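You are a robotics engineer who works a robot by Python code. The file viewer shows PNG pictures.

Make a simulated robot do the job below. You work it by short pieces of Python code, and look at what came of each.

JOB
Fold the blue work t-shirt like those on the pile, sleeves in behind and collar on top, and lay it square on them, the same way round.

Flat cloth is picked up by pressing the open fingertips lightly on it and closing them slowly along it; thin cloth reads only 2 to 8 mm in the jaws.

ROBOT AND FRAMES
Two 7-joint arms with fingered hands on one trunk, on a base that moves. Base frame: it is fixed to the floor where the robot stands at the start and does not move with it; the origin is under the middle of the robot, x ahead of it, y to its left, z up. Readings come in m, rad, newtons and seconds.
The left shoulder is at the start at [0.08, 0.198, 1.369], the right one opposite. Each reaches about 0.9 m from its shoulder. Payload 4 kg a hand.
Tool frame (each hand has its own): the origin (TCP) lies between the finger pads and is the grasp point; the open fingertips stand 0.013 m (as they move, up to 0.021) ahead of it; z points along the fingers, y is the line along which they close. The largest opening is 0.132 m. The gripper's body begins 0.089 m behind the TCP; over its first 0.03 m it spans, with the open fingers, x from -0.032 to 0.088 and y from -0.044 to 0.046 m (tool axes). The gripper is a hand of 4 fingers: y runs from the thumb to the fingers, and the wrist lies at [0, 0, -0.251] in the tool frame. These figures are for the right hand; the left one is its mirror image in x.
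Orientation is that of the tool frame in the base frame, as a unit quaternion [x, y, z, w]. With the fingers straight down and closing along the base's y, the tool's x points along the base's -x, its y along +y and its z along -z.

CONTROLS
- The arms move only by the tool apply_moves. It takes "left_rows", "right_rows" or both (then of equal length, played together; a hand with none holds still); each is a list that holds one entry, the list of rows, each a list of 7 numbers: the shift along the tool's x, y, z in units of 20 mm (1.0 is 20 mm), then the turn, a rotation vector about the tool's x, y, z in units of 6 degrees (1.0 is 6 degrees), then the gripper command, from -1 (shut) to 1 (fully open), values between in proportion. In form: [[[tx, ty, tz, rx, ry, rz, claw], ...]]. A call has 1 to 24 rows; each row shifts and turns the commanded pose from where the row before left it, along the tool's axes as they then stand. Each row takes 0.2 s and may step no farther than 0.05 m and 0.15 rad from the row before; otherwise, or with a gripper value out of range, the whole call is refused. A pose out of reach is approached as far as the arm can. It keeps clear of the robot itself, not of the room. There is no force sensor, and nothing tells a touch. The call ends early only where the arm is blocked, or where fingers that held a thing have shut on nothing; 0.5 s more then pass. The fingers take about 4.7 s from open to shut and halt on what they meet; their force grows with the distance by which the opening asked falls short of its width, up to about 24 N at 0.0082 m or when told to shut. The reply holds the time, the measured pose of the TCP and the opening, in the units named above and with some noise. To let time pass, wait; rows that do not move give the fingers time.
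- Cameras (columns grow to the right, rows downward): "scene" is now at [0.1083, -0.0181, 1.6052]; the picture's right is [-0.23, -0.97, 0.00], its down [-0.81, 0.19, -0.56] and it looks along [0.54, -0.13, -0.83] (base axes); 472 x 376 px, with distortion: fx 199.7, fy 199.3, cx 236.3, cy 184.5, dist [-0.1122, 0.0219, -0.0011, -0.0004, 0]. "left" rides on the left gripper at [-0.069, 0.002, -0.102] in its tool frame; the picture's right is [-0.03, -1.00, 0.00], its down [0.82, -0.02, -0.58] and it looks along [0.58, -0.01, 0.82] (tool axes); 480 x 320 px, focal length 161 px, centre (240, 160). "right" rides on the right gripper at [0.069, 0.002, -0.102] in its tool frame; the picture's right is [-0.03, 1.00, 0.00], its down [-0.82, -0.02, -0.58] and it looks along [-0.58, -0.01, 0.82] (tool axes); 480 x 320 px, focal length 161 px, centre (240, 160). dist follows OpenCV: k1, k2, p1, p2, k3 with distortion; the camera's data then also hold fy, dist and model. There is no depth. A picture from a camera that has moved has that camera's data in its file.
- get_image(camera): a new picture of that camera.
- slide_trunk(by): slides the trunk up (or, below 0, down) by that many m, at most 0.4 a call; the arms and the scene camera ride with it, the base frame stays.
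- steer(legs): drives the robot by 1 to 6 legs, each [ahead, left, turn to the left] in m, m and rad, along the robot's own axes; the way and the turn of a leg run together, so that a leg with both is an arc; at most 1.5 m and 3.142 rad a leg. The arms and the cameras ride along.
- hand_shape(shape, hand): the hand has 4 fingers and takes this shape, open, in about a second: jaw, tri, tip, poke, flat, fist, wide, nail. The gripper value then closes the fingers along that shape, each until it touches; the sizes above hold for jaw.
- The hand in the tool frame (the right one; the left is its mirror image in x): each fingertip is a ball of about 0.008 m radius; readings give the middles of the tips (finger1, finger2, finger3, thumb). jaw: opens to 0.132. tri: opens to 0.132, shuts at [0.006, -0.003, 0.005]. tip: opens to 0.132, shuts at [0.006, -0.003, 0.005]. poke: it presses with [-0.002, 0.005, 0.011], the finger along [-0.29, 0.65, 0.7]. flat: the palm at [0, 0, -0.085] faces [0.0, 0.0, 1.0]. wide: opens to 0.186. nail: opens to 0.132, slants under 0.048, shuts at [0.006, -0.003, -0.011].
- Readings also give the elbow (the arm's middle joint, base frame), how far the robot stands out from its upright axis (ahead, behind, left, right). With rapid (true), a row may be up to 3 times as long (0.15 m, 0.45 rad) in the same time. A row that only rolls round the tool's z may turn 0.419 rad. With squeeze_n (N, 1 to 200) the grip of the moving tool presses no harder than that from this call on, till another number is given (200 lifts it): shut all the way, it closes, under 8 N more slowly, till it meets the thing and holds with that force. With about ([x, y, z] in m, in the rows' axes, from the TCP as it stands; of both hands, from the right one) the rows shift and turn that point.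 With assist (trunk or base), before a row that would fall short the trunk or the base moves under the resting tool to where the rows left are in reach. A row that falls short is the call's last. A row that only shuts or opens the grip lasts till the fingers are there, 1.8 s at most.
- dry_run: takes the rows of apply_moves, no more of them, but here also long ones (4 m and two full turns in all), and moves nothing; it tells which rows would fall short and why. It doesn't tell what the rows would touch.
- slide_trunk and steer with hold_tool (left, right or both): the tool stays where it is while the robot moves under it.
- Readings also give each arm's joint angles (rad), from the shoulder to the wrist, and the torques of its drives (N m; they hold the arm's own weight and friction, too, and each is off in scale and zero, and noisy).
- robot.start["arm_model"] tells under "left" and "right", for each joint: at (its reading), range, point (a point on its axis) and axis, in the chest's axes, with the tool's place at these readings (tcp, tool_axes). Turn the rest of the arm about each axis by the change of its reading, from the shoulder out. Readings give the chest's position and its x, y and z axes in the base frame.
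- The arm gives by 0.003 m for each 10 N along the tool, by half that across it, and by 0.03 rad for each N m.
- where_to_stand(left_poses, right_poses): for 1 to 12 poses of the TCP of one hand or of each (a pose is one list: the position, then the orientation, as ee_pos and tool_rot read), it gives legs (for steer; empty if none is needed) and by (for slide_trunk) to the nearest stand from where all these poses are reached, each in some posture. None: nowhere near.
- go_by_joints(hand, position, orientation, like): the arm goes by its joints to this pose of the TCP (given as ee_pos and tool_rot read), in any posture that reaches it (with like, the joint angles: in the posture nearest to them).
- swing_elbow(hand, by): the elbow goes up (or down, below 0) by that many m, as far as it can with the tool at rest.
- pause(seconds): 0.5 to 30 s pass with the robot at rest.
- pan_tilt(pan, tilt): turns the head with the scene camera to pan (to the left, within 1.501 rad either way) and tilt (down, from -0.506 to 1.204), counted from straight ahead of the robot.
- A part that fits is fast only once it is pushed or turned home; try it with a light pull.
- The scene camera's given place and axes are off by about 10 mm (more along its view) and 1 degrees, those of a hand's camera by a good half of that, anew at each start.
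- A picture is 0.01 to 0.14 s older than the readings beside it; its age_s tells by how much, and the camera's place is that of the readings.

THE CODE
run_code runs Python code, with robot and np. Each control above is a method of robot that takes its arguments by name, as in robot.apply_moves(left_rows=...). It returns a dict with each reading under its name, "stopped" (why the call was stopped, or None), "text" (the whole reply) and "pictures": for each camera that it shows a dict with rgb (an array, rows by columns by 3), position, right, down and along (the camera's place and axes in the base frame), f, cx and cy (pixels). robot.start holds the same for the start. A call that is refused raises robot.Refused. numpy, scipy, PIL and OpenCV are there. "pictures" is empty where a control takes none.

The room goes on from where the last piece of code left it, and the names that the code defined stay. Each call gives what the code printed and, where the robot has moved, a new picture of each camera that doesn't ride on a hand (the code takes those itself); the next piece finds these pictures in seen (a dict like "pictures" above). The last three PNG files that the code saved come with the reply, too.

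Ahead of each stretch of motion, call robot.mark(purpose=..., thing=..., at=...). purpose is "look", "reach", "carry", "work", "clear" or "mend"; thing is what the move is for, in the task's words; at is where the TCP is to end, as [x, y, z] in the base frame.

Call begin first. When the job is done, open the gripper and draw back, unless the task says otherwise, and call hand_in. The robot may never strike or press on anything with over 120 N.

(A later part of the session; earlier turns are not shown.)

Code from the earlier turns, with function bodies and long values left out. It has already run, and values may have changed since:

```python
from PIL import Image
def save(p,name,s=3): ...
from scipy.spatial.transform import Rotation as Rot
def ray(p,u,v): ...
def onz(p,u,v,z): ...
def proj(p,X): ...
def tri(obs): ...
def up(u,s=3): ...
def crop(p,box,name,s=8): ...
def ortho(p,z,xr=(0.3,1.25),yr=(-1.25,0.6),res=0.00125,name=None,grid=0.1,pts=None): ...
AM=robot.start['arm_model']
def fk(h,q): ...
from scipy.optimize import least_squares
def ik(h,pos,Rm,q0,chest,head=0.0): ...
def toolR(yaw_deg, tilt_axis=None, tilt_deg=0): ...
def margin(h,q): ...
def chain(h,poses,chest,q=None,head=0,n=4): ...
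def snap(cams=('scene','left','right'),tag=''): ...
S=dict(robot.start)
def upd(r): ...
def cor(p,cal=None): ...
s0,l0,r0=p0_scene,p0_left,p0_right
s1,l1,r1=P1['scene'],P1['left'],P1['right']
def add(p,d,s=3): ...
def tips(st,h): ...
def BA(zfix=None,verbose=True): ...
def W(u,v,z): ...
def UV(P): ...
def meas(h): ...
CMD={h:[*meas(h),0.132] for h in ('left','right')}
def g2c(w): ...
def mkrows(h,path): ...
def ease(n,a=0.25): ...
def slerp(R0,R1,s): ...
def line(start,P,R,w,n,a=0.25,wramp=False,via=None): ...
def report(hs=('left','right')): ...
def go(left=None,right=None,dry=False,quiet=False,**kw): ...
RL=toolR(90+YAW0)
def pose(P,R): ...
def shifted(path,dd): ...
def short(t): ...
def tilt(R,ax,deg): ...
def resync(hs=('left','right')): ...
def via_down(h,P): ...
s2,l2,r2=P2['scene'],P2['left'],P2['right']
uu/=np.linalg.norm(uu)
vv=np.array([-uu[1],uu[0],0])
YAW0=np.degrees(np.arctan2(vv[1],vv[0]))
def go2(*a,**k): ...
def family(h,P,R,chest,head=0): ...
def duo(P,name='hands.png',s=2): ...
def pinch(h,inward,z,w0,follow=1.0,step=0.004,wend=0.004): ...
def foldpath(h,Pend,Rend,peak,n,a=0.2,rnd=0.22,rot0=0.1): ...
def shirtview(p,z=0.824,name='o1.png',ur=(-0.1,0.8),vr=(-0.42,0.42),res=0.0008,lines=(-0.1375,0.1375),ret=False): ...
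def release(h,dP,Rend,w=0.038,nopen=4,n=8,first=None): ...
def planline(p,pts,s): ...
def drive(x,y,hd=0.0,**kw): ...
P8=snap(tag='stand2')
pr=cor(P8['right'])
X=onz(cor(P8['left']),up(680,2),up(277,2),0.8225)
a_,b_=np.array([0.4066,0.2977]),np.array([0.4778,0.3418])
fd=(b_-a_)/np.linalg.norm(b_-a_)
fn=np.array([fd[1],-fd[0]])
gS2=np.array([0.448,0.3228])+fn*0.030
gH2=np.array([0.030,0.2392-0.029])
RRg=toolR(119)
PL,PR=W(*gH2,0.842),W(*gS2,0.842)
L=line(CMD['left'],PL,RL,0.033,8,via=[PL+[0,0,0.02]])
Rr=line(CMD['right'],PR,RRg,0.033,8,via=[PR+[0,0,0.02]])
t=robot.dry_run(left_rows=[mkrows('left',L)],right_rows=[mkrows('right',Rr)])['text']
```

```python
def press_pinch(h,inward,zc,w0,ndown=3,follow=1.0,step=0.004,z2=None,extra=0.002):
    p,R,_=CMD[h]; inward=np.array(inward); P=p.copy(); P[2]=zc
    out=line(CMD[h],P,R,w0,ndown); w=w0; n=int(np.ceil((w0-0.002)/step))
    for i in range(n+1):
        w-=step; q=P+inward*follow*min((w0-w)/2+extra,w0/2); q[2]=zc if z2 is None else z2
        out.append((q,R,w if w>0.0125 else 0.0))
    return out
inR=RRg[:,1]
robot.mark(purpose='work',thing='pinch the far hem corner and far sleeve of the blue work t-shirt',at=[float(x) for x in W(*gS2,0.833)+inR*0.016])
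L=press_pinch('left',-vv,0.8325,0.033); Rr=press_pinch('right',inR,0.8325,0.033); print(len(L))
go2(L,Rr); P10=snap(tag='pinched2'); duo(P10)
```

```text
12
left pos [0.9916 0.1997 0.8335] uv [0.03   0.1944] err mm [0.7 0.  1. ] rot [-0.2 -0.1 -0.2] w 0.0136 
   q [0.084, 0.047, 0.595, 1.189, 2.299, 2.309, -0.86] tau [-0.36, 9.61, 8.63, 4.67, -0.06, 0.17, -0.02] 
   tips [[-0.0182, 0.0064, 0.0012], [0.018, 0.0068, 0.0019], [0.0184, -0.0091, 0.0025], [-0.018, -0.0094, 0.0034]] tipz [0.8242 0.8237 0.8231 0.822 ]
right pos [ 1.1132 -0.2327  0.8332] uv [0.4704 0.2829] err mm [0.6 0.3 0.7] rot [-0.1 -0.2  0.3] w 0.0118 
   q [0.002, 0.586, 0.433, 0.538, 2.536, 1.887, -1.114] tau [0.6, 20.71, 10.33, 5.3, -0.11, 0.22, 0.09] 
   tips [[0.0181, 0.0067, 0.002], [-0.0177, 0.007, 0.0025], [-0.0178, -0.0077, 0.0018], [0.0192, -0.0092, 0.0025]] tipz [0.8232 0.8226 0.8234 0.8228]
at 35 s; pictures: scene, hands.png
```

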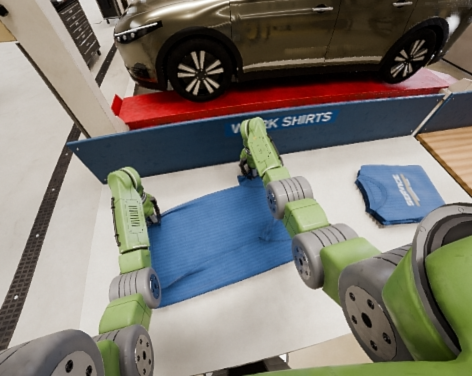

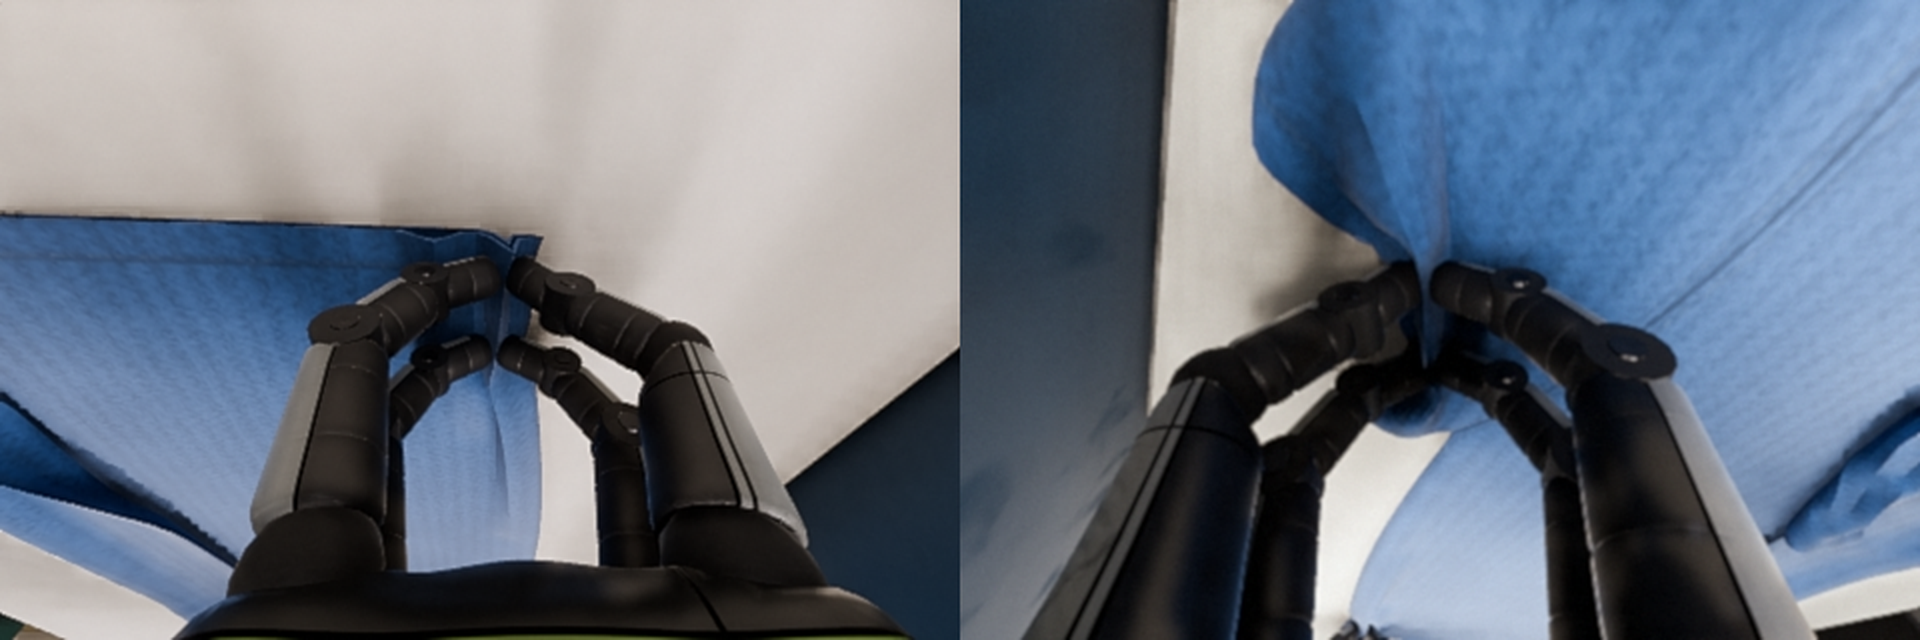

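```python
EL=W(0.030,0.076,0.846); ER=W(0.463,-0.008,0.853)
Rm=toolR(2*(90+YAW0)-119); ax=Rm[:,0]*np.sign(Rm[:,0]@uu)
RLe2=tilt(RL,uu,25); RRe2=tilt(Rm,ax,20); print(RLe2[:,2],RRe2[:,2])
L=foldpath('left',EL,RLe2,0.043,22); Rr=foldpath('right',ER,RRe2,0.115,22)
t=robot.dry_run(left_rows=[mkrows('left',L)],right_rows=[mkrows('right',Rr)])['text']; print(short(t))
if 'every row' in t:
    robot.mark(purpose='work',thing='fold the far side and sleeve of the blue work t-shirt in',at=[float(x) for x in ER])
    go2(L,Rr); P11=snap(tag='fold2'); duo(P11); shirtview(P11['scene'],vr=(-0.25,0.3))
```

```text
[ 0.4214  0.032  -0.9063] [ 0.3208 -0.1187 -0.9397]
every row is in reach
left pos [0.8738 0.1908 0.8458] uv [0.03   0.0763] err mm [ 0.3  0.1 -0.2] rot [ 0.2  0.1 -0.1] w 0.0125 
   q [0.091, -0.611, 0.487, 2.009, 2.611, 1.744, -0.555] tau [-0.55, 2.59, 6.61, 5.91, 0.01, -0.35, -0.03] 
   tips [[-0.0182, 0.0064, 0.0012], [0.018, 0.0068, 0.0019], [0.0184, -0.0091, 0.0025], [-0.018, -0.0094, 0.0034]] tipz [0.8341 0.8332 0.8393 0.8387]
right pos [ 0.8231 -0.247   0.8526] uv [ 0.4627 -0.0075] err mm [ 0.5  0.4 -0.4] rot [0.2 0.2 0.4] w 0.0114 
   q [-0.075, -0.817, 0.677, 2.0, 2.407, 1.873, -0.19] tau [0.65, 1.71, 5.99, 7.0, -0.04, -0.06, 0.03] 
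   tips [[0.0181, 0.0067, 0.002], [-0.0177, 0.007, 0.0025], [-0.0178, -0.0077, 0.0018], [0.0182, -0.0097, 0.0039]] tipz [0.8404 0.8399 0.8455 0.8442]
at 46 s; pictures: scene, hands.png, o1.png
```

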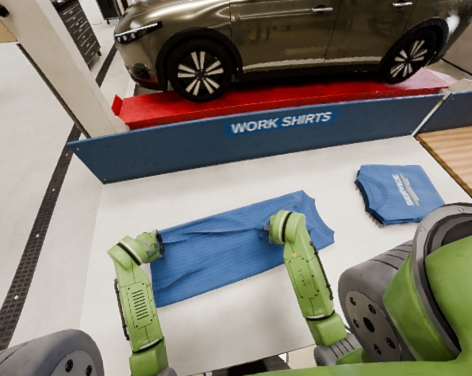

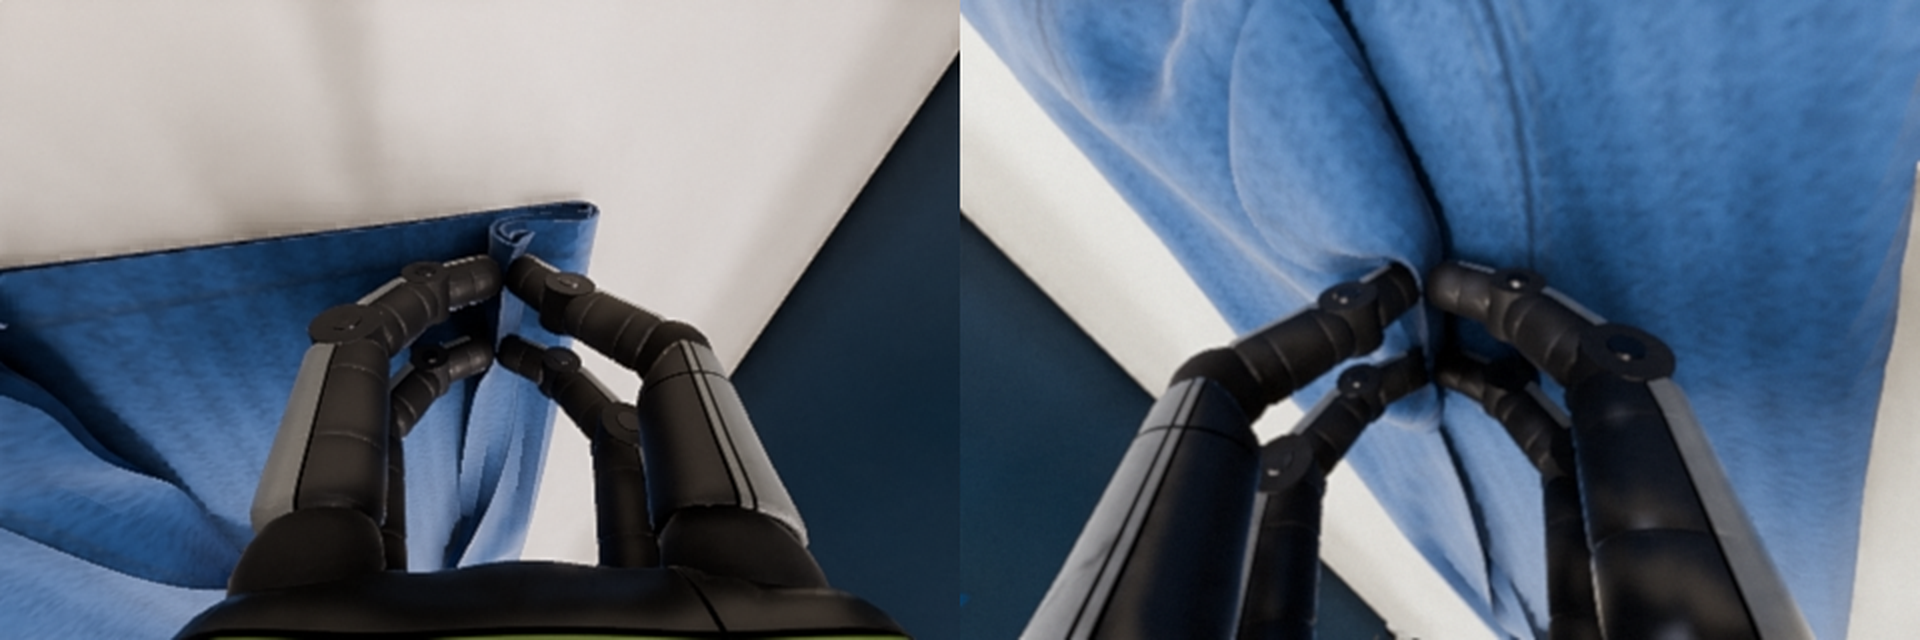

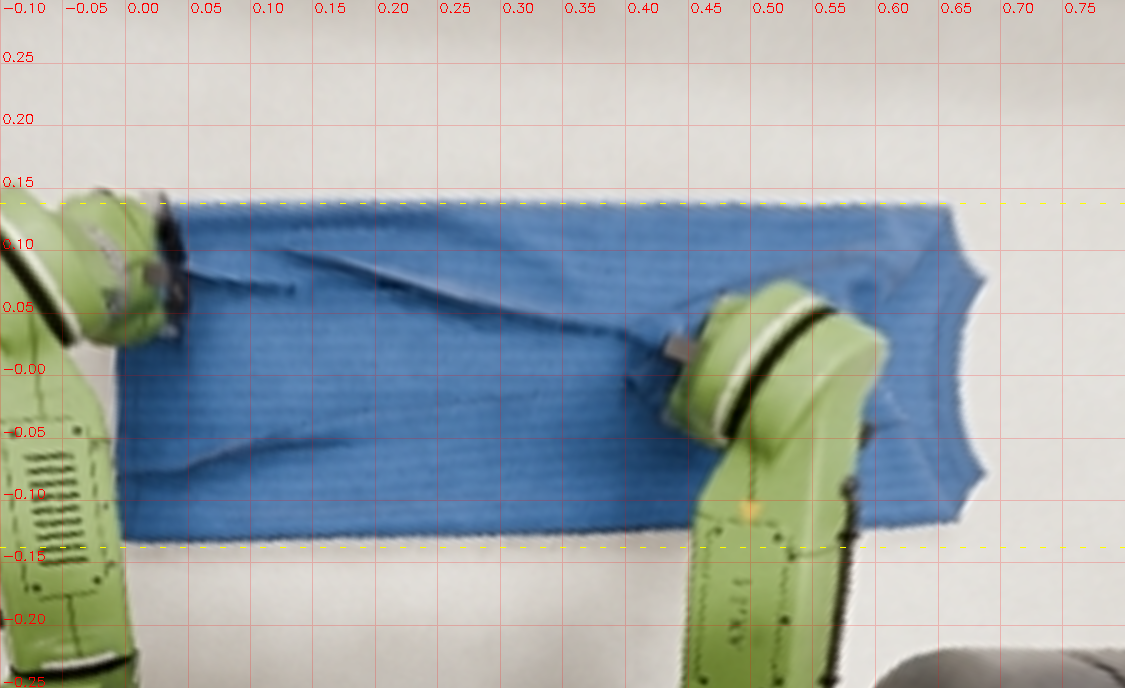

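```python
L=release('left',-vv*0.04+[0,0,0.07],toolR(115),w=0.04); Rr=release('right',-uu*0.03+vv*0.0+[0,0,0.075],toolR(95),w=0.04,first=-vv*0.004+[0,0,0.004])
robot.mark(purpose='clear',thing='far side of the blue work t-shirt',at=[float(x) for x in Rr[-1][0]])
t=robot.dry_run(left_rows=[mkrows('left',L)],right_rows=[mkrows('right',Rr)])['text']; print(short(t))
if 'every row' in t:
    go2(L,Rr); P12=snap(tag='rel2'); duo(P12); shirtview(P12['scene'],vr=(-0.25,0.3))
```

```text
every row is in reach
left pos [0.834  0.1879 0.915 ] uv [0.0298 0.0364] err mm [ 0.4  0.2 -1. ] rot [-0.   0.   0.2] w 0.0416 
   q [0.089, -0.719, 1.176, 1.571, 1.955, 2.742, -0.838] tau [-0.47, 4.71, 9.37, 6.04, 0.05, 0.03, -0.01] 
   tips [[-0.0172, 0.027, 0.0044], [0.0177, 0.0276, 0.0057], [0.0185, -0.0296, 0.0055], [-0.0181, -0.0285, 0.0053]] tipz [0.9026 0.9013 0.9015 0.9017]
right pos [ 0.821  -0.217   0.9274] uv [ 0.4326 -0.0073] err mm [ 0.7  0.5 -0.6] rot [ 0.  -0.2 -0.1] w 0.0408 
   q [-0.058, -0.88, 1.339, 1.543, 2.026, 2.662, -1.141] tau [0.72, 5.22, 9.6, 6.39, -0.05, 0.29, 0.09] 
   tips [[0.0182, 0.0278, 0.0057], [-0.0178, 0.0291, 0.0054], [-0.0179, -0.0276, 0.0049], [0.0178, -0.0276, 0.005]] tipz [0.9136 0.9139 0.9146 0.9145]
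at 50 s; pictures: scene, hands.png, o1.png
```

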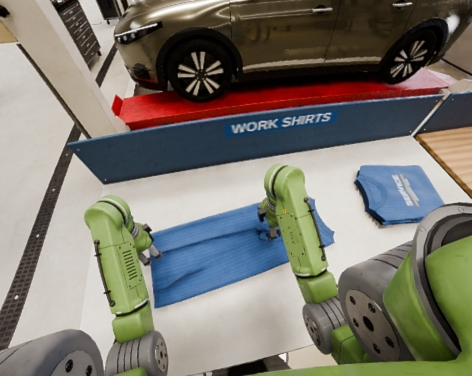

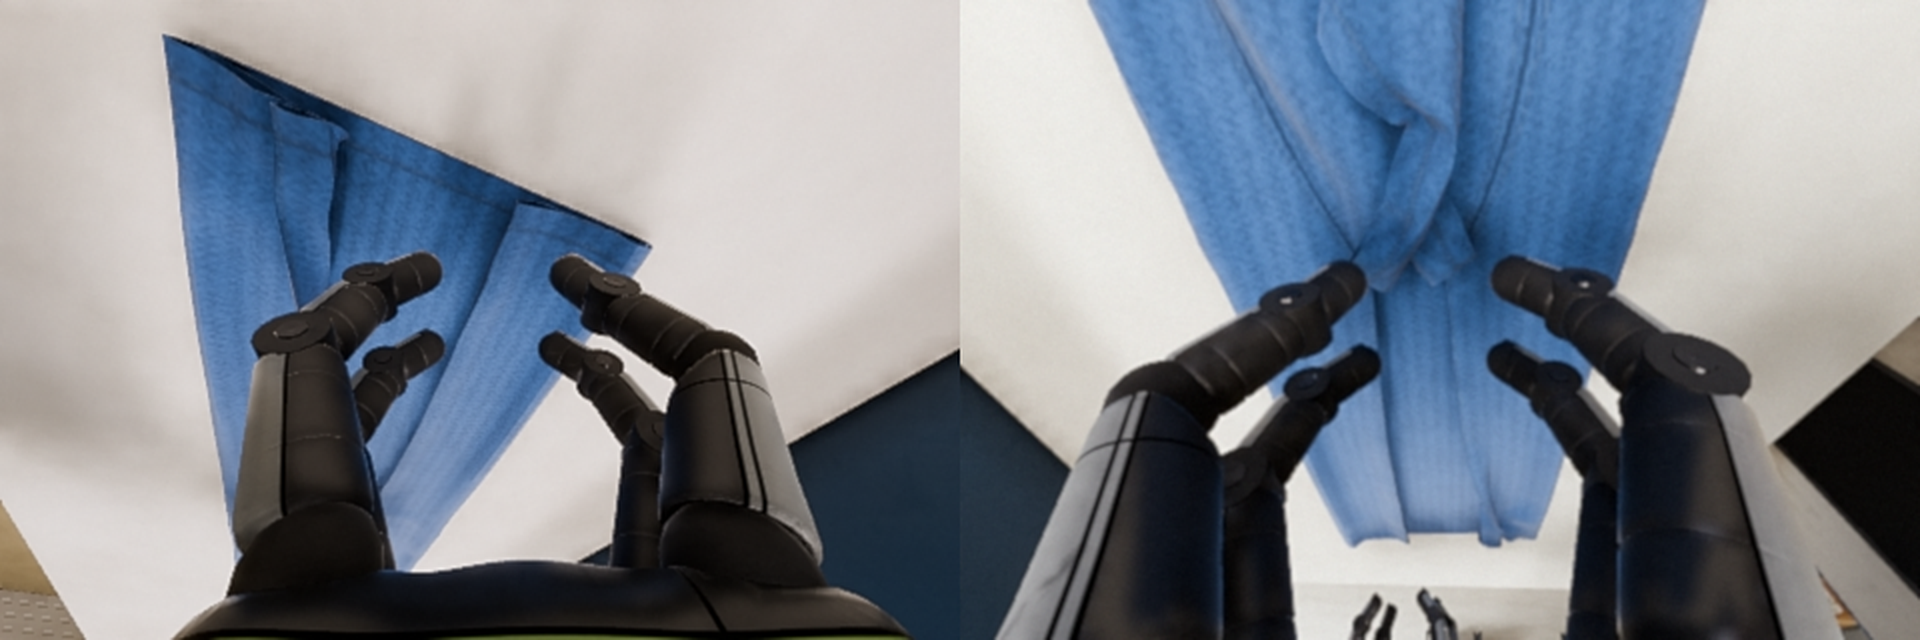

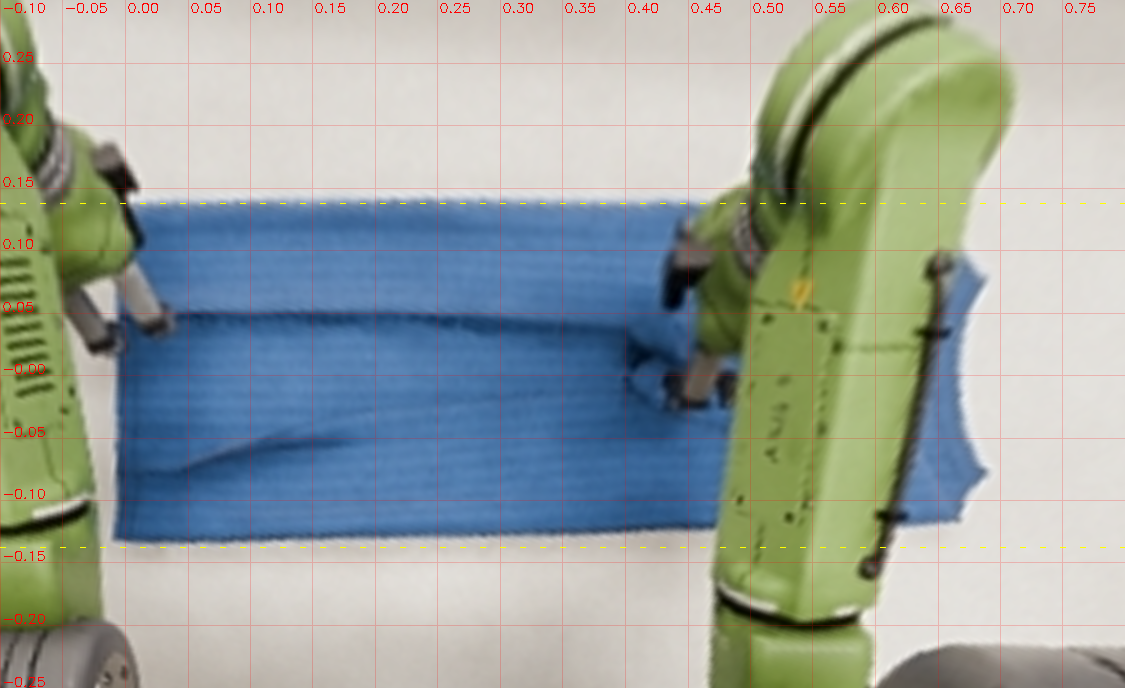

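```python
def segd(a,b,c,d):
    t=np.linspace(0,1,9)[:,None]; A=a+(b-a)*t; B=c+(d-c)*t
    return np.min(np.linalg.norm(A[:,None]-B[None],axis=2))
def caps(h,q):
    p,R,pts,_=fk(h,q); wr=p-0.251*R[:,2]; sx=1 if h=='right' else -1; cam=p+R@np.array([0.069*sx,0,-0.11])
    return [(pts[1],pts[2],0.06),(pts[2],pts[3],0.06),(pts[3],wr,0.047),(wr,wr+0.03*R[:,2],0.055),(wr,p-0.09*R[:,2],0.045),(cam,cam,0.025),(p-0.05*R[:,2]+0.05*R[:,1],p-0.05*R[:,2]-0.05*R[:,1],0.03)]
def clear2(ql,qr): return min(segd(a,b,c,d)-r1-r2 for a,b,r1 in caps('left',ql) for c,d,r2 in caps('right',qr))
def ikp(h,P,R,q0,chest,head,j3=0.6):
    Rz=Rot.from_euler('z',head).as_matrix(); pl=Rz.T@(np.array(P)-np.array(chest)); Rl=Rz.T@R; rg=np.array(AM[h]['range'])
    def f(q):
        p,Rq,_,_=fk(h,q); return np.r_[(p-pl)*10,Rot.from_matrix(Rq@Rl.T).as_rotvec()*3,0.02*(q[2]-j3)]
    s=least_squares(f,np.clip(q0,rg[:,0]+1e-3,rg[:,1]-1e-3),bounds=(rg[:,0],rg[:,1]),max_nfev=40)
    return s.x,np.linalg.norm(s.fun[:6])/10
QL0=np.array([0.0,-0.4,0.6,1.6,2.3,2.3,0.5]); QR0=np.array([-0.6,0.2,0.6,1.0,2.4,2.1,-1.3])
def evalstand(seq,x0,y0,hd,cz,show=False):
    ql,qr=QL0,QR0; out=[]
    for (Pl,Rl),(Pr,Rr_) in seq:
        ql,el=ikp('left',Pl,Rl,ql,[x0,y0,cz],np.radians(hd)); qr,er=ikp('right',Pr,Rr_,qr,[x0,y0,cz],np.radians(hd))
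        out.append((round(max(el,er),3),round(clear2(ql,qr),3)))
        if show: print('   ',np.round(ql,2),np.round(qr,2),out[-1])
    return [(float(a),float(b)) for a,b in out]
RV=toolR(180+YAW0)
def lean(deg): return tilt(RV,vv,deg)
print(lean(30)[:,2])
seq=[((W(0.025,-0.098,0.835),RV),(W(0.025,0.10,0.835),RV)),((W(0.33,-0.098,1.09),lean(-10)),(W(0.33,0.10,1.09),lean(20))),((W(0.61,-0.098,0.86),lean(-10)),(W(0.61,0.10,0.86),lean(40)))]
for st in [(0.467,-0.036,0,1.33),(0.467,-0.10,0,1.33),(0.44,-0.10,10,1.36),(0.42,-0.12,20,1.36),(0.40,-0.14,30,1.36)]:
    print(st); evalstand(seq,*st,show=True)
```

```text
[-0.0379  0.4986 -0.866 ]
(0.467, -0.036, 0, 1.33)
    [ 0.14 -0.91  0.6   2.1   2.34  2.24  0.71] [-0.89  0.55  0.6   0.33  2.59  1.78 -1.31] (np.float64(0.0), np.float64(0.046))
    [-0.95 -0.82  1.66  1.46  1.95  2.86  1.36] [-0.11 -0.37  1.66  0.88  2.27  2.86 -2.6 ] (np.float64(0.038), np.float64(0.007))
    [-1.21  0.51  0.6   0.46  2.68  1.69  2.34] [ 0.62  0.28  1.03  0.03  2.86  2.21 -3.  ] (np.float64(0.024), np.float64(-0.059))
(0.467, -0.1, 0, 1.33)
    [ 0.51 -0.84  0.6   2.06  2.3   2.3   0.3 ] [-0.95  1.18 -0.2   0.32  2.69  1.54 -1.14] (np.float64(0.006), np.float64(0.057))
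    [-0.8  -1.12  1.66  1.75  1.98  2.86  1.23] [-0.27 -0.28  1.66  0.8   2.24  2.86 -2.46] (np.float64(0.04), np.float64(0.038))
    [-1.17  0.24  0.6   0.93  2.56  1.96  2.18] [ 0.55  0.07  1.12  0.23  2.86  2.31 -3.  ] (np.float64(0.002), np.float64(-0.056))
(0.44, -0.1, 10, 1.36)
    [ 0.16 -0.66  0.6   1.84  2.35  2.23  0.52] [-0.77  1.13 -0.19  0.32  2.71  1.48 -1.13] (np.float64(0.003), np.float64(0.059))
    [-0.85 -0.81  1.66  1.39  2.    2.86  1.11] [-0.06 -0.37  1.65  0.88  2.24  2.86 -2.51] (np.float64(0.022), np.float64(0.036))
    [-1.24  0.4   0.6   0.56  2.71  1.68  2.2 ] [ 0.75  0.13  0.96  0.31  2.86  2.27 -3.  ] (np.float64(0.009), np.float64(-0.059))
(0.42, -0.12, 20, 1.36)
    [-0.03 -0.47  0.6   1.68  2.31  2.28  0.5 ] [-0.61  0.99  0.07  0.19  2.71  1.48 -1.12] (np.float64(0.0), np.float64(0.06))
    [-0.88 -0.61  1.66  1.16  2.01  2.86  0.97] [ 0.12 -0.43  1.66  0.93  2.24  2.86 -2.51] (np.float64(0.019), np.float64(0.034))
    [-1.31  0.51  0.6   0.37  2.76  1.59  2.12] [ 0.93  0.08  1.04  0.26  2.86  2.25 -3.  ] (np.float64(0.012), np.float64(-0.059))
(0.4, -0.14, 30, 1.36)
    [-0.2  -0.27  0.6   1.47  2.32  2.27  0.5 ] [-0.43  0.86  0.31  0.07  2.72  1.47 -1.12] (np.float64(0.0), np.float64(0.06))
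    [-0.93 -0.39  1.66  0.9   2.02  2.86  0.85] [ 0.31 -0.47  1.66  0.97  2.24  2.86 -2.52] (np.float64(0.009), np.float64(0.027))
    [-1.38  0.71  0.58  0.03  2.86  1.39  2.07] [ 1.12  0.08  1.08  0.2   2.86  2.23 -3.  ] (np.float64(0.016), np.float64(-0.057))
at 50 s; pictures: none, as the robot has not moved
```

```python
def pr_(u,z,tl,tr,vl=-0.10,vr=0.103): return ((W(u,vl,z),lean(tl)),(W(u,vr,z),lean(tr)))
for x0,y0,hd,cz in [(0.467,-0.07,0,1.36),(0.43,-0.09,15,1.36),(0.41,-0.11,25,1.36),(0.41,-0.08,25,1.38)]:
    print((x0,y0,hd,cz))
    evalstand([pr_(0.025,0.835,0,0),pr_(0.15,1.02,0,10)],x0,y0,hd,cz,show=True)
    evalstand([pr_(0.445,1.02,0,10),pr_(0.53,0.94,5,20),pr_(0.61,0.86,10,30)],x0+0.0,y0-0.295,hd,cz,show=True)
# pile frame
PO=np.array([0.871,-0.655,0]); pu=np.array([0.811,-1.004,0])-PO; pu/=np.linalg.norm(pu); pv=np.array([-pu[1],pu[0],0]); PYAW=np.degrees(np.arctan2(pv[1],pv[0])); print(PYAW)
def WP(a,b,z): return PO+a*pu+b*pv+np.array([0,0,z])
RP=toolR(180+PYAW)
def pp_(a,z,tl,tr,b=0.10): return ((WP(a,-b,z),tilt(RP,pv,tl)),(WP(a,b,z),tilt(RP,pv,tr)))
for x0,y0,hd,cz in [(0.42,-0.86,0,1.43),(0.39,-0.86,15,1.43),(0.3,-0.86,0,1.43),(0.3,-0.9,15,1.43)]:
    print((x0,y0,hd,cz))
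    evalstand([pp_(0.0,1.23,30,40),pp_(0.17,1.07,15,35),pp_(0.345,0.90,0,35),pp_(0.345,0.90,-15,45)],x0,y0,hd,cz,show=True)
```

```text
(0.467, -0.07, 0, 1.36)
    [ 0.35 -0.9   0.6   1.99  2.43  2.09  0.59] [-0.92  1.04 -0.02  0.24  2.71  1.48 -1.16] (np.float64(0.0), np.float64(0.06))
    [-0.41 -1.15  1.18  2.09  1.85  2.86  0.76] [-0.68  0.26  0.67  1.24  2.01  2.86 -2.18] (np.float64(0.025), np.float64(0.058))
    [-0.36 -1.15  1.32  1.93  1.84  2.86  0.71] [-0.65  0.34  0.6   1.2   2.08  2.78 -2.14] (np.float64(0.021), np.float64(0.05))
    [-0.74 -0.81  1.14  1.67  1.78  2.86  1.06] [-0.41  0.06  0.6   1.34  2.59  2.38 -2.01] (np.float64(0.0), np.float64(0.033))
    [-0.95 -0.28  0.6   1.56  1.87  2.73  1.38] [-0.13  0.32 -0.2   1.71  2.86  2.23 -2.19] (np.float64(0.007), np.float64(-0.003))
(0.43, -0.09, 15, 1.36)
    [-0.01 -0.59  0.6   1.79  2.33  2.26  0.59] [-0.67  0.85  0.34  0.06  2.72  1.47 -1.14] (np.float64(0.0), np.float64(0.062))
    [-0.51 -1.08  1.65  1.49  1.85  2.86  0.6 ] [-0.42  0.17  0.78  1.22  2.01  2.86 -2.18] (np.float64(0.0), np.float64(0.056))
    [-0.49 -0.98  1.66  1.38  1.85  2.86  0.57] [-0.39  0.29  0.64  1.24  2.01  2.86 -2.2 ] (np.float64(0.001), np.float64(0.053))
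    [-0.8  -0.52  1.09  1.44  1.76  2.86  0.85] [-0.14  0.02  0.6   1.4   2.57  2.41 -2.03] (np.float64(0.0), np.float64(0.033))
    [-1.01 -0.11  0.6   1.34  1.97  2.57  1.31] [ 0.15  0.28 -0.19  1.75  2.86  2.25 -2.21] (np.float64(0.004), np.float64(-0.004))
(0.41, -0.11, 25, 1.36)
    [-0.18 -0.39  0.6   1.61  2.31  2.28  0.56] [-0.5   0.75  0.48  0.03  2.71  1.5  -1.15] (np.float64(0.0), np.float64(0.061))
    [-0.58 -0.82  1.65  1.23  1.85  2.86  0.49] [-0.25  0.11  0.84  1.21  2.01  2.86 -2.17] (np.float64(0.0), np.float64(0.057))
    [-0.57 -0.7   1.62  1.13  1.85  2.86  0.48] [-0.22  0.23  0.72  1.22  2.01  2.86 -2.2 ] (np.float64(0.0), np.float64(0.053))
    [-0.85 -0.31  0.97  1.36  1.76  2.86  0.73] [ 0.04 -0.01  0.6   1.44  2.56  2.44 -2.05] (np.float64(0.0), np.float64(0.033))
    [-1.06 -0.    0.6   1.2   2.05  2.46  1.28] [ 0.33  0.25 -0.18  1.78  2.86  2.26 -2.22] (np.float64(0.002), np.float64(-0.005))
(0.41, -0.08, 25, 1.38)
    [-0.27 -0.42  0.6   1.57  2.38  2.18  0.72] [-0.47  0.54  0.6   0.17  2.68  1.56 -1.21] (np.float64(0.0), np.float64(0.056))
    [-0.67 -0.73  1.5   1.29  1.85  2.86  0.59] [-0.2   0.05  0.8   1.31  2.01  2.86 -2.22] (np.float64(0.0), np.float64(0.049))
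    [-0.66 -0.61  1.47  1.21  1.85  2.86  0.57] [-0.17  0.16  0.68  1.32  2.02  2.86 -2.25] (np.float64(0.0), np.float64(0.045))
    [-0.93 -0.16  0.72  1.45  1.76  2.86  0.8 ] [ 0.11 -0.06  0.6   1.44  2.59  2.39 -2.1 ] (np.float64(0.0), np.float64(0.02))
    [-1.12  0.05  0.6   1.05  2.17  2.31  1.46] [ 0.41  0.24 -0.2   1.74  2.86  2.24 -2.31] (np.float64(0.005), np.float64(-0.023))
-9.754916495814365
(0.42, -0.86, 0, 1.43)
    [-0.32 -1.12  1.66  1.72  1.18  2.86  0.  ] [-0.47  0.54  0.53  1.25  2.86  2.3  -1.48] (np.float64(0.071), np.float64(0.105))
    [-0.72 -0.89  1.66  1.18  1.59  2.86  0.72] [-0.18  0.17  0.39  1.58  2.86  2.35 -1.84] (np.float64(0.007), np.float64(0.068))
    [-0.97 -0.17  0.6   1.33  2.36  2.21  1.59] [ 0.23  0.3  -0.21  1.68  2.86  2.29 -2.35] (np.float64(0.031), np.float64(0.025))
    [-0.84 -0.31  0.6   1.47  2.71  1.95  1.63] [ 0.32  0.33 -0.21  1.62  2.86  2.47 -2.55] (np.float64(0.063), np.float64(0.093))
(0.39, -0.86, 15, 1.43)
    [-0.57 -0.56  1.66  1.14  1.17  2.86 -0.01] [-0.18  0.44  0.6   1.35  2.81  2.41 -1.55] (np.float64(0.061), np.float64(0.077))
    [-0.87 -0.45  1.52  0.9   1.58  2.86  0.6 ] [ 0.14 -0.    0.6   1.53  2.85  2.39 -1.92] (np.float64(0.0), np.float64(0.059))
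    [-1.1   0.05  0.6   1.05  2.43  2.09  1.52] [ 0.58  0.26 -0.21  1.7   2.86  2.33 -2.45] (np.float64(0.021), np.float64(0.009))
    [-0.97 -0.08  0.6   1.2   2.75  1.92  1.51] [ 0.67  0.3  -0.21  1.62  2.86  2.5  -2.65] (np.float64(0.049), np.float64(0.072))
(0.3, -0.86, 0, 1.43)
    [-0.25 -0.33  1.66  0.88  1.19  2.86 -0.03] [-0.42  1.18 -0.21  1.2   2.86  2.16 -1.53] (np.float64(0.042), np.float64(0.026))
    [-0.53 -0.3   1.39  0.9   1.57  2.86  0.51] [-0.16  0.81 -0.21  1.41  2.86  2.24 -1.86] (np.float64(0.025), np.float64(0.039))
    [-0.76  0.1   0.6   0.96  2.45  2.05  1.47] [ 0.14  0.63 -0.21  1.27  2.86  2.13 -2.23] (np.float64(0.065), np.float64(0.024))
    [-0.63 -0.01  0.6   1.1   2.76  1.91  1.43] [ 0.21  0.63 -0.21  1.29  2.86  2.29 -2.38] (np.float64(0.103), np.float64(0.097))
(0.3, -0.9, 15, 1.43)
    [-0.43 -0.04  1.66  0.53  1.24  2.86 -0.05] [-0.19  1.08 -0.21  1.37  2.86  2.23 -1.5 ] (np.float64(0.017), np.float64(0.053))
    [-0.68 -0.06  1.14  0.94  1.56  2.86  0.39] [ 0.07  0.67 -0.2   1.62  2.86  2.29 -1.83] (np.float64(0.011), np.float64(0.056))
    [-0.9   0.2   0.6   0.82  2.49  1.97  1.39] [ 0.41  0.49 -0.21  1.45  2.86  2.2  -2.25] (np.float64(0.051), np.float64(0.03))
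    [-0.78  0.1   0.6   0.94  2.79  1.88  1.32] [ 0.48  0.51 -0.21  1.44  2.86  2.36 -2.41] (np.float64(0.088), np.float64(0.109))
at 50 s; pictures: none, as the robot has not moved
```

```python
QL0=np.array([-0.6,0.2,0.6,1.0,2.4,2.1,-1.8]); QR0=np.array([0.0,-0.4,0.6,1.6,2.3,2.3,0.6])
RV2=toolR(YAW0); RP2=toolR(PYAW)
def q2(u,z,tl,tr): return ((W(u,0.105,z),tilt(RV2,vv,tl)),(W(u,-0.10,z),tilt(RV2,vv,tr)))
def p2(a,z,tl,tr,b=0.1025,pitch=0): return ((WP(a,b,z),tilt(tilt(RP2,pu,pitch),pv,tl)),(WP(a,-b,z),tilt(tilt(RP2,pu,pitch),pv,tr)))
print(tilt(RP2,pu,20)[:,2])
for st in [(0.42,0.05,-20,1.40),(0.40,0.08,-30,1.40)]:
    print(st); evalstand([q2(0.34,0.835,-10,-10),q2(0.44,1.0,-20,-10),q2(0.50,1.22,-40,-30)],*st,show=True)
for x0,y0,hd in [(0.42,-0.50,-20),(0.40,-0.47,-30),(0.37,-0.45,-40)]:
    print(x0,y0,hd); evalstand([p2(-0.02,1.23,-35,-25),p2(0.09,1.14,-25,-15),p2(0.18,1.06,-15,0)],x0,y0,hd,1.43,show=True)
    evalstand([p2(0.18,1.06,-15,0),p2(0.35,0.90,0,0),p2(0.35,0.90,20,20)],x0,y0-0.25,hd,1.43,show=True)
```

```text
[ 0.3371 -0.0579 -0.9397]
(0.42, 0.05, -20, 1.4)
    [-0.31  0.1   0.6   0.83  2.75  1.71 -1.36] [-0.6  -0.43  0.6   1.5   2.25  2.1   1.01] (np.float64(0.0), np.float64(0.038))
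    [-0.4   0.29  0.6   1.05  2.68  2.06 -1.38] [-0.26 -0.57  1.04  1.62  1.65  2.86  0.02] (np.float64(0.0), np.float64(0.081))
    [-0.38  0.53  0.6   1.26  2.79  2.28 -1.34] [-0.32 -0.77  1.66  1.48  1.18  2.86 -0.27] (np.float64(0.054), np.float64(0.101))
(0.4, 0.08, -30, 1.4)
    [-0.15  0.09  0.6   0.85  2.75  1.71 -1.35] [-0.64 -0.27  0.6   1.33  2.28  2.05  0.91] (np.float64(0.0), np.float64(0.04))
    [-0.24  0.28  0.6   1.06  2.68  2.06 -1.37] [-0.36 -0.28  0.89  1.5   1.65  2.86 -0.06] (np.float64(0.0), np.float64(0.082))
    [-0.21  0.52  0.6   1.27  2.78  2.29 -1.33] [-0.42 -0.39  1.66  1.07  1.21  2.86 -0.3 ] (np.float64(0.032), np.float64(0.091))
0.42 -0.5 -20
    [-0.02  0.3   0.98  1.03  2.54  2.86 -2.26] [-0.82  0.18  1.66  0.03  1.4   2.86  0.73] (np.float64(0.101), np.float64(-0.047))
    [-0.3   0.48  0.6   1.06  2.61  2.44 -1.85] [-0.49 -0.73  1.66  1.16  1.54  2.86  0.42] (np.float64(0.041), np.float64(0.052))
    [-0.5   0.74  0.6   0.35  2.76  1.85 -1.47] [-0.03 -0.64  1.4   1.29  1.84  2.86  0.13] (np.float64(0.0), np.float64(0.077))
    [-0.11  0.13  0.61  1.41  2.13  2.86 -2.43] [-0.79 -0.55  1.38  1.24  1.85  2.86  0.89] (np.float64(0.0), np.float64(0.029))
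    [-0.53  0.63  0.6   0.05  2.7   1.52 -1.3 ] [-0.28 -0.48  0.6   1.67  2.33  2.25  0.86] (np.float64(0.0), np.float64(0.046))
    [-0.64  1.12 -0.21  0.33  2.37  1.74 -1.24] [ 0.02 -0.47  0.6   1.61  2.67  2.27  0.62] (np.float64(0.025), np.float64(0.06))
0.4 -0.47 -30
    [ 0.14  0.28  1.    1.04  2.53  2.86 -2.24] [-0.89  0.23  1.66  0.03  1.38  2.86  0.6 ] (np.float64(0.058), np.float64(-0.003))
    [-0.14  0.47  0.6   1.07  2.6   2.44 -1.84] [-0.57 -0.37  1.66  0.76  1.55  2.86  0.34] (np.float64(0.017), np.float64(0.045))
    [-0.34  0.73  0.6   0.37  2.75  1.86 -1.46] [-0.17 -0.3   1.24  1.12  1.84  2.86  0.1 ] (np.float64(0.0), np.float64(0.079))
    [ 0.05  0.11  0.63  1.42  2.13  2.86 -2.42] [-0.83 -0.33  1.26  1.13  1.85  2.86  0.75] (np.float64(0.0), np.float64(0.031))
    [-0.37  0.61  0.6   0.09  2.69  1.55 -1.3 ] [-0.37 -0.29  0.6   1.47  2.34  2.24  0.79] (np.float64(0.0), np.float64(0.046))
    [-0.47  1.12 -0.21  0.33  2.37  1.74 -1.23] [-0.13 -0.26  0.6   1.39  2.67  2.27  0.6 ] (np.float64(0.024), np.float64(0.061))
0.37 -0.45 -40
    [ 0.35  0.29  1.01  1.    2.54  2.86 -2.28] [-0.97  0.35  1.57  0.03  1.38  2.86  0.51] (np.float64(0.019), np.float64(0.035))
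    [ 0.06  0.48  0.6   1.07  2.6   2.46 -1.87] [-0.68  0.02  1.43  0.59  1.55  2.86  0.29] (np.float64(0.0), np.float64(0.045))
    [-0.14  0.71  0.6   0.4   2.75  1.88 -1.49] [-0.34  0.12  0.86  1.08  1.85  2.86  0.09] (np.float64(0.0), np.float64(0.076))
    [ 0.26  0.12  0.64  1.39  2.13  2.86 -2.45] [-0.9  -0.01  0.99  1.08  1.85  2.86  0.64] (np.float64(0.0), np.float64(0.026))
    [-0.17  0.58  0.6   0.15  2.67  1.59 -1.35] [-0.5  -0.06  0.6   1.19  2.39  2.15  0.8 ] (np.float64(0.0), np.float64(0.041))
    [-0.28  1.11 -0.21  0.33  2.37  1.74 -1.25] [-0.3  -0.02  0.6   1.09  2.73  2.17  0.63] (np.float64(0.022), np.float64(0.059))
at 50 s; pictures: none, as the robot has not moved
```

```python
QL0=np.array([0.0,-0.4,0.6,1.6,2.3,2.3,0.5]); QR0=np.array([-0.6,0.2,0.6,1.0,2.4,2.1,-1.3])
evalstand([pr_(0.022,0.835,0,0),pr_(0.15,1.015,0,10)],0.405,-0.09,22,1.37,show=True)
evalstand([pr_(0.46,1.015,0,10),pr_(0.53,0.94,5,15),pr_(0.61,0.865,8,20)],0.415,-0.09-0.31,22,1.37,show=True)
gN=np.array([0.023,-0.098]); gF=np.array([0.023,0.102])
robot.mark(purpose='reach',thing='hem corners of the blue work t-shirt',at=[float(x) for x in W(*gF,0.835)])
drive(0.405,-0.09,np.radians(22))
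upd(robot.slide_trunk(by=0.045)); resync(); report(); print(S['chest position'])
P13=snap(tag='stand3'); shirtview(P13['scene'],vr=(-0.25,0.3))
```

```text
[-0.17 -0.43  0.6   1.61  2.35  2.23  0.64] [-0.52  0.8   0.39  0.03  2.72  1.45 -1.16] (np.float64(0.0), np.float64(0.06))
    [-0.6  -0.78  1.54  1.3   1.85  2.86  0.56] [-0.26  0.17  0.69  1.3   2.01  2.86 -2.21] (np.float64(0.0), np.float64(0.051))
    [-0.58 -0.72  1.53  1.25  1.85  2.86  0.55] [-0.25  0.24  0.6   1.31  2.01  2.86 -2.22] (np.float64(0.0), np.float64(0.049))
    [-0.83 -0.33  0.91  1.44  1.76  2.86  0.76] [-0.06  0.02  0.6   1.38  2.46  2.44 -2.04] (np.float64(0.0), np.float64(0.02))
    [-1.03 -0.06  0.6   1.26  2.09  2.44  1.32] [ 0.18 -0.11  0.6   1.3   2.75  2.14 -2.11] (np.float64(0.0), np.float64(-0.021))
[0.4052, -0.0886, 0.387] [0.409, -0.088, 1.3255]
left pos [0.6619 0.2546 0.9596] uv [-0.0497 -0.1302] err mm [0. 0. 0.] rot [0. 0. 0.] w 0.0416 
   q [0.089, -0.724, 1.187, 1.566, 1.96, 2.737, -0.836] tau [-0.58, 3.76, 9.47, 5.38, -0.11, 0.14, -0.08] 
   tips [[-0.0172, 0.027, 0.0044], [0.0177, 0.0276, 0.0057], [0.0185, -0.0296, 0.0055], [-0.0181, -0.0285, 0.0053]] tipz [0.9472 0.9458 0.9461 0.9464]
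right pos [ 0.8004 -0.1263  0.9724] uv [ 0.3406 -0.0209] err mm [0. 0. 0.] rot [0. 0. 0.] w 0.0408 
   q [-0.058, -0.885, 1.354, 1.534, 2.023, 2.667, -1.145] tau [-0.05, 4.78, 9.5, 5.82, -0.03, 0.28, 0.05] 
   tips [[0.0182, 0.0278, 0.0057], [-0.0178, 0.0291, 0.0054], [-0.0179, -0.0276, 0.0049], [0.0178, -0.0276, 0.005]] tipz [0.9586 0.959  0.9596 0.9594]
[0.4076, -0.0893, 1.3687]
at 52 s; pictures: scene, o1.png
```

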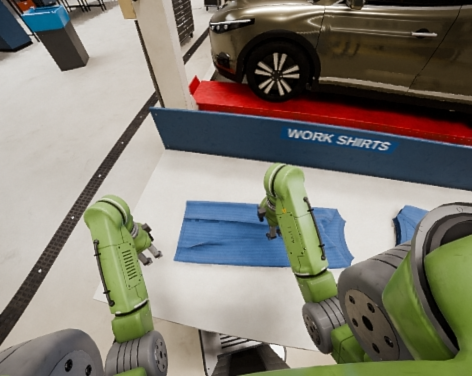

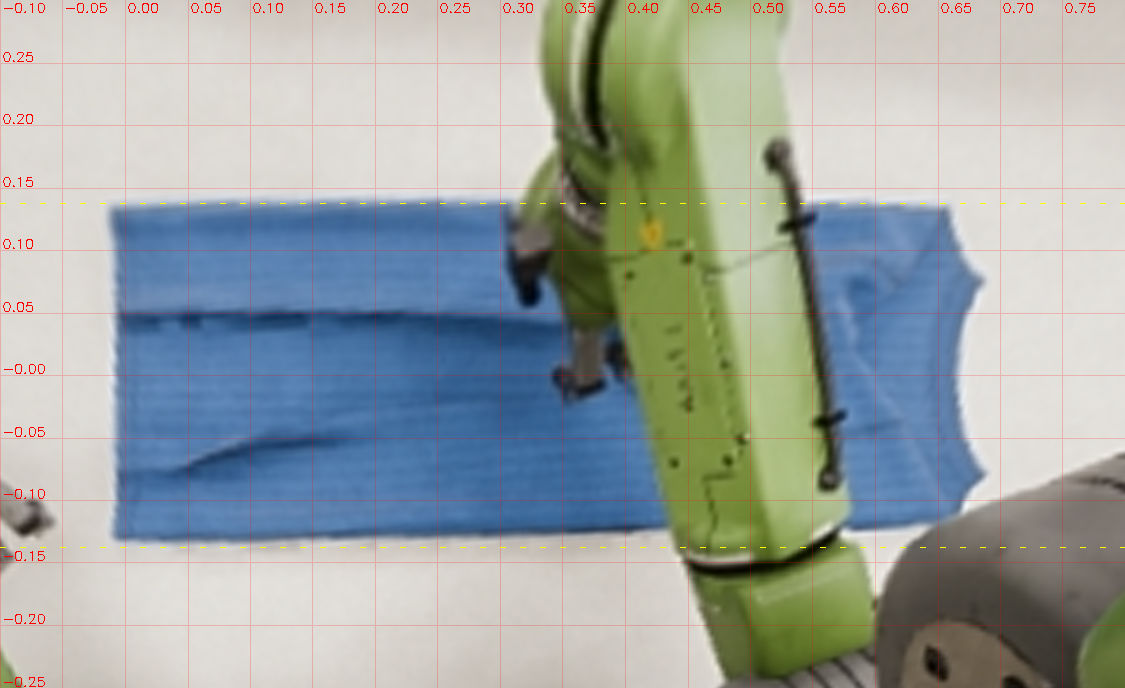

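```python
gN=np.array([0.023,-0.100]); gF=np.array([0.021,0.104])
PL,PR=W(*gN,0.856),W(*gF,0.856)
L=line(CMD['left'],PL,RV,0.038,15,via=[PL+[0,0,0.05]]); Rr=line(CMD['right'],PR,RV,0.038,15,via=[PR+[0,-0.03,0.06]])
t=robot.dry_run(left_rows=[mkrows('left',L)],right_rows=[mkrows('right',Rr)])['text']; print(short(t))
if 'every row' in t:
    go2(L,Rr); P14=snap(tag='hover4'); duo(P14)
    a=shirtview(P14['left'],0.825,ur=(-0.08,0.2),vr=(-0.2,0.2),res=0.0005,ret=True); b=shirtview(P14['right'],0.825,ur=(-0.08,0.2),vr=(-0.2,0.2),res=0.0005,ret=True)
    Image.fromarray(np.hstack([a,b])).save('o1.png')
```

```text
every row is in reach
left pos [0.6968 0.1837 0.8561] uv [ 0.0236 -0.1007] err mm [-0.7 -0.7  0.1] rot [0.1 0.  0.1] w 0.037 
   q [-0.185, -0.468, 0.658, 1.66, 2.269, 2.344, 0.579] tau [-0.65, 4.77, 8.12, 6.03, 0.02, 0.08, -0.02] 
   tips [[-0.0178, 0.0264, 0.0049], [0.0183, 0.0268, 0.0052], [0.0179, -0.0263, 0.0054], [-0.0183, -0.027, 0.0062]] tipz [0.8431 0.8428 0.8428 0.842 ]
right pos [0.9006 0.2014 0.8555] uv [0.0214 0.1038] err mm [-0.2 -0.4 -0.5] rot [ 0.1  0.  -0.3] w 0.0384 
   q [-0.524, 0.627, 0.379, 0.473, 2.59, 1.78, -1.285] tau [0.2, 22.09, 11.68, 6.46, 0.06, 0.3, 0.05] 
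   tips [[0.0179, 0.0273, 0.0051], [-0.0179, 0.0272, 0.0046], [-0.0179, -0.027, 0.005], [0.0181, -0.0265, 0.0052]] tipz [0.8423 0.8428 0.8426 0.8424]
at 57 s; pictures: scene, hands.png, o1.png
```

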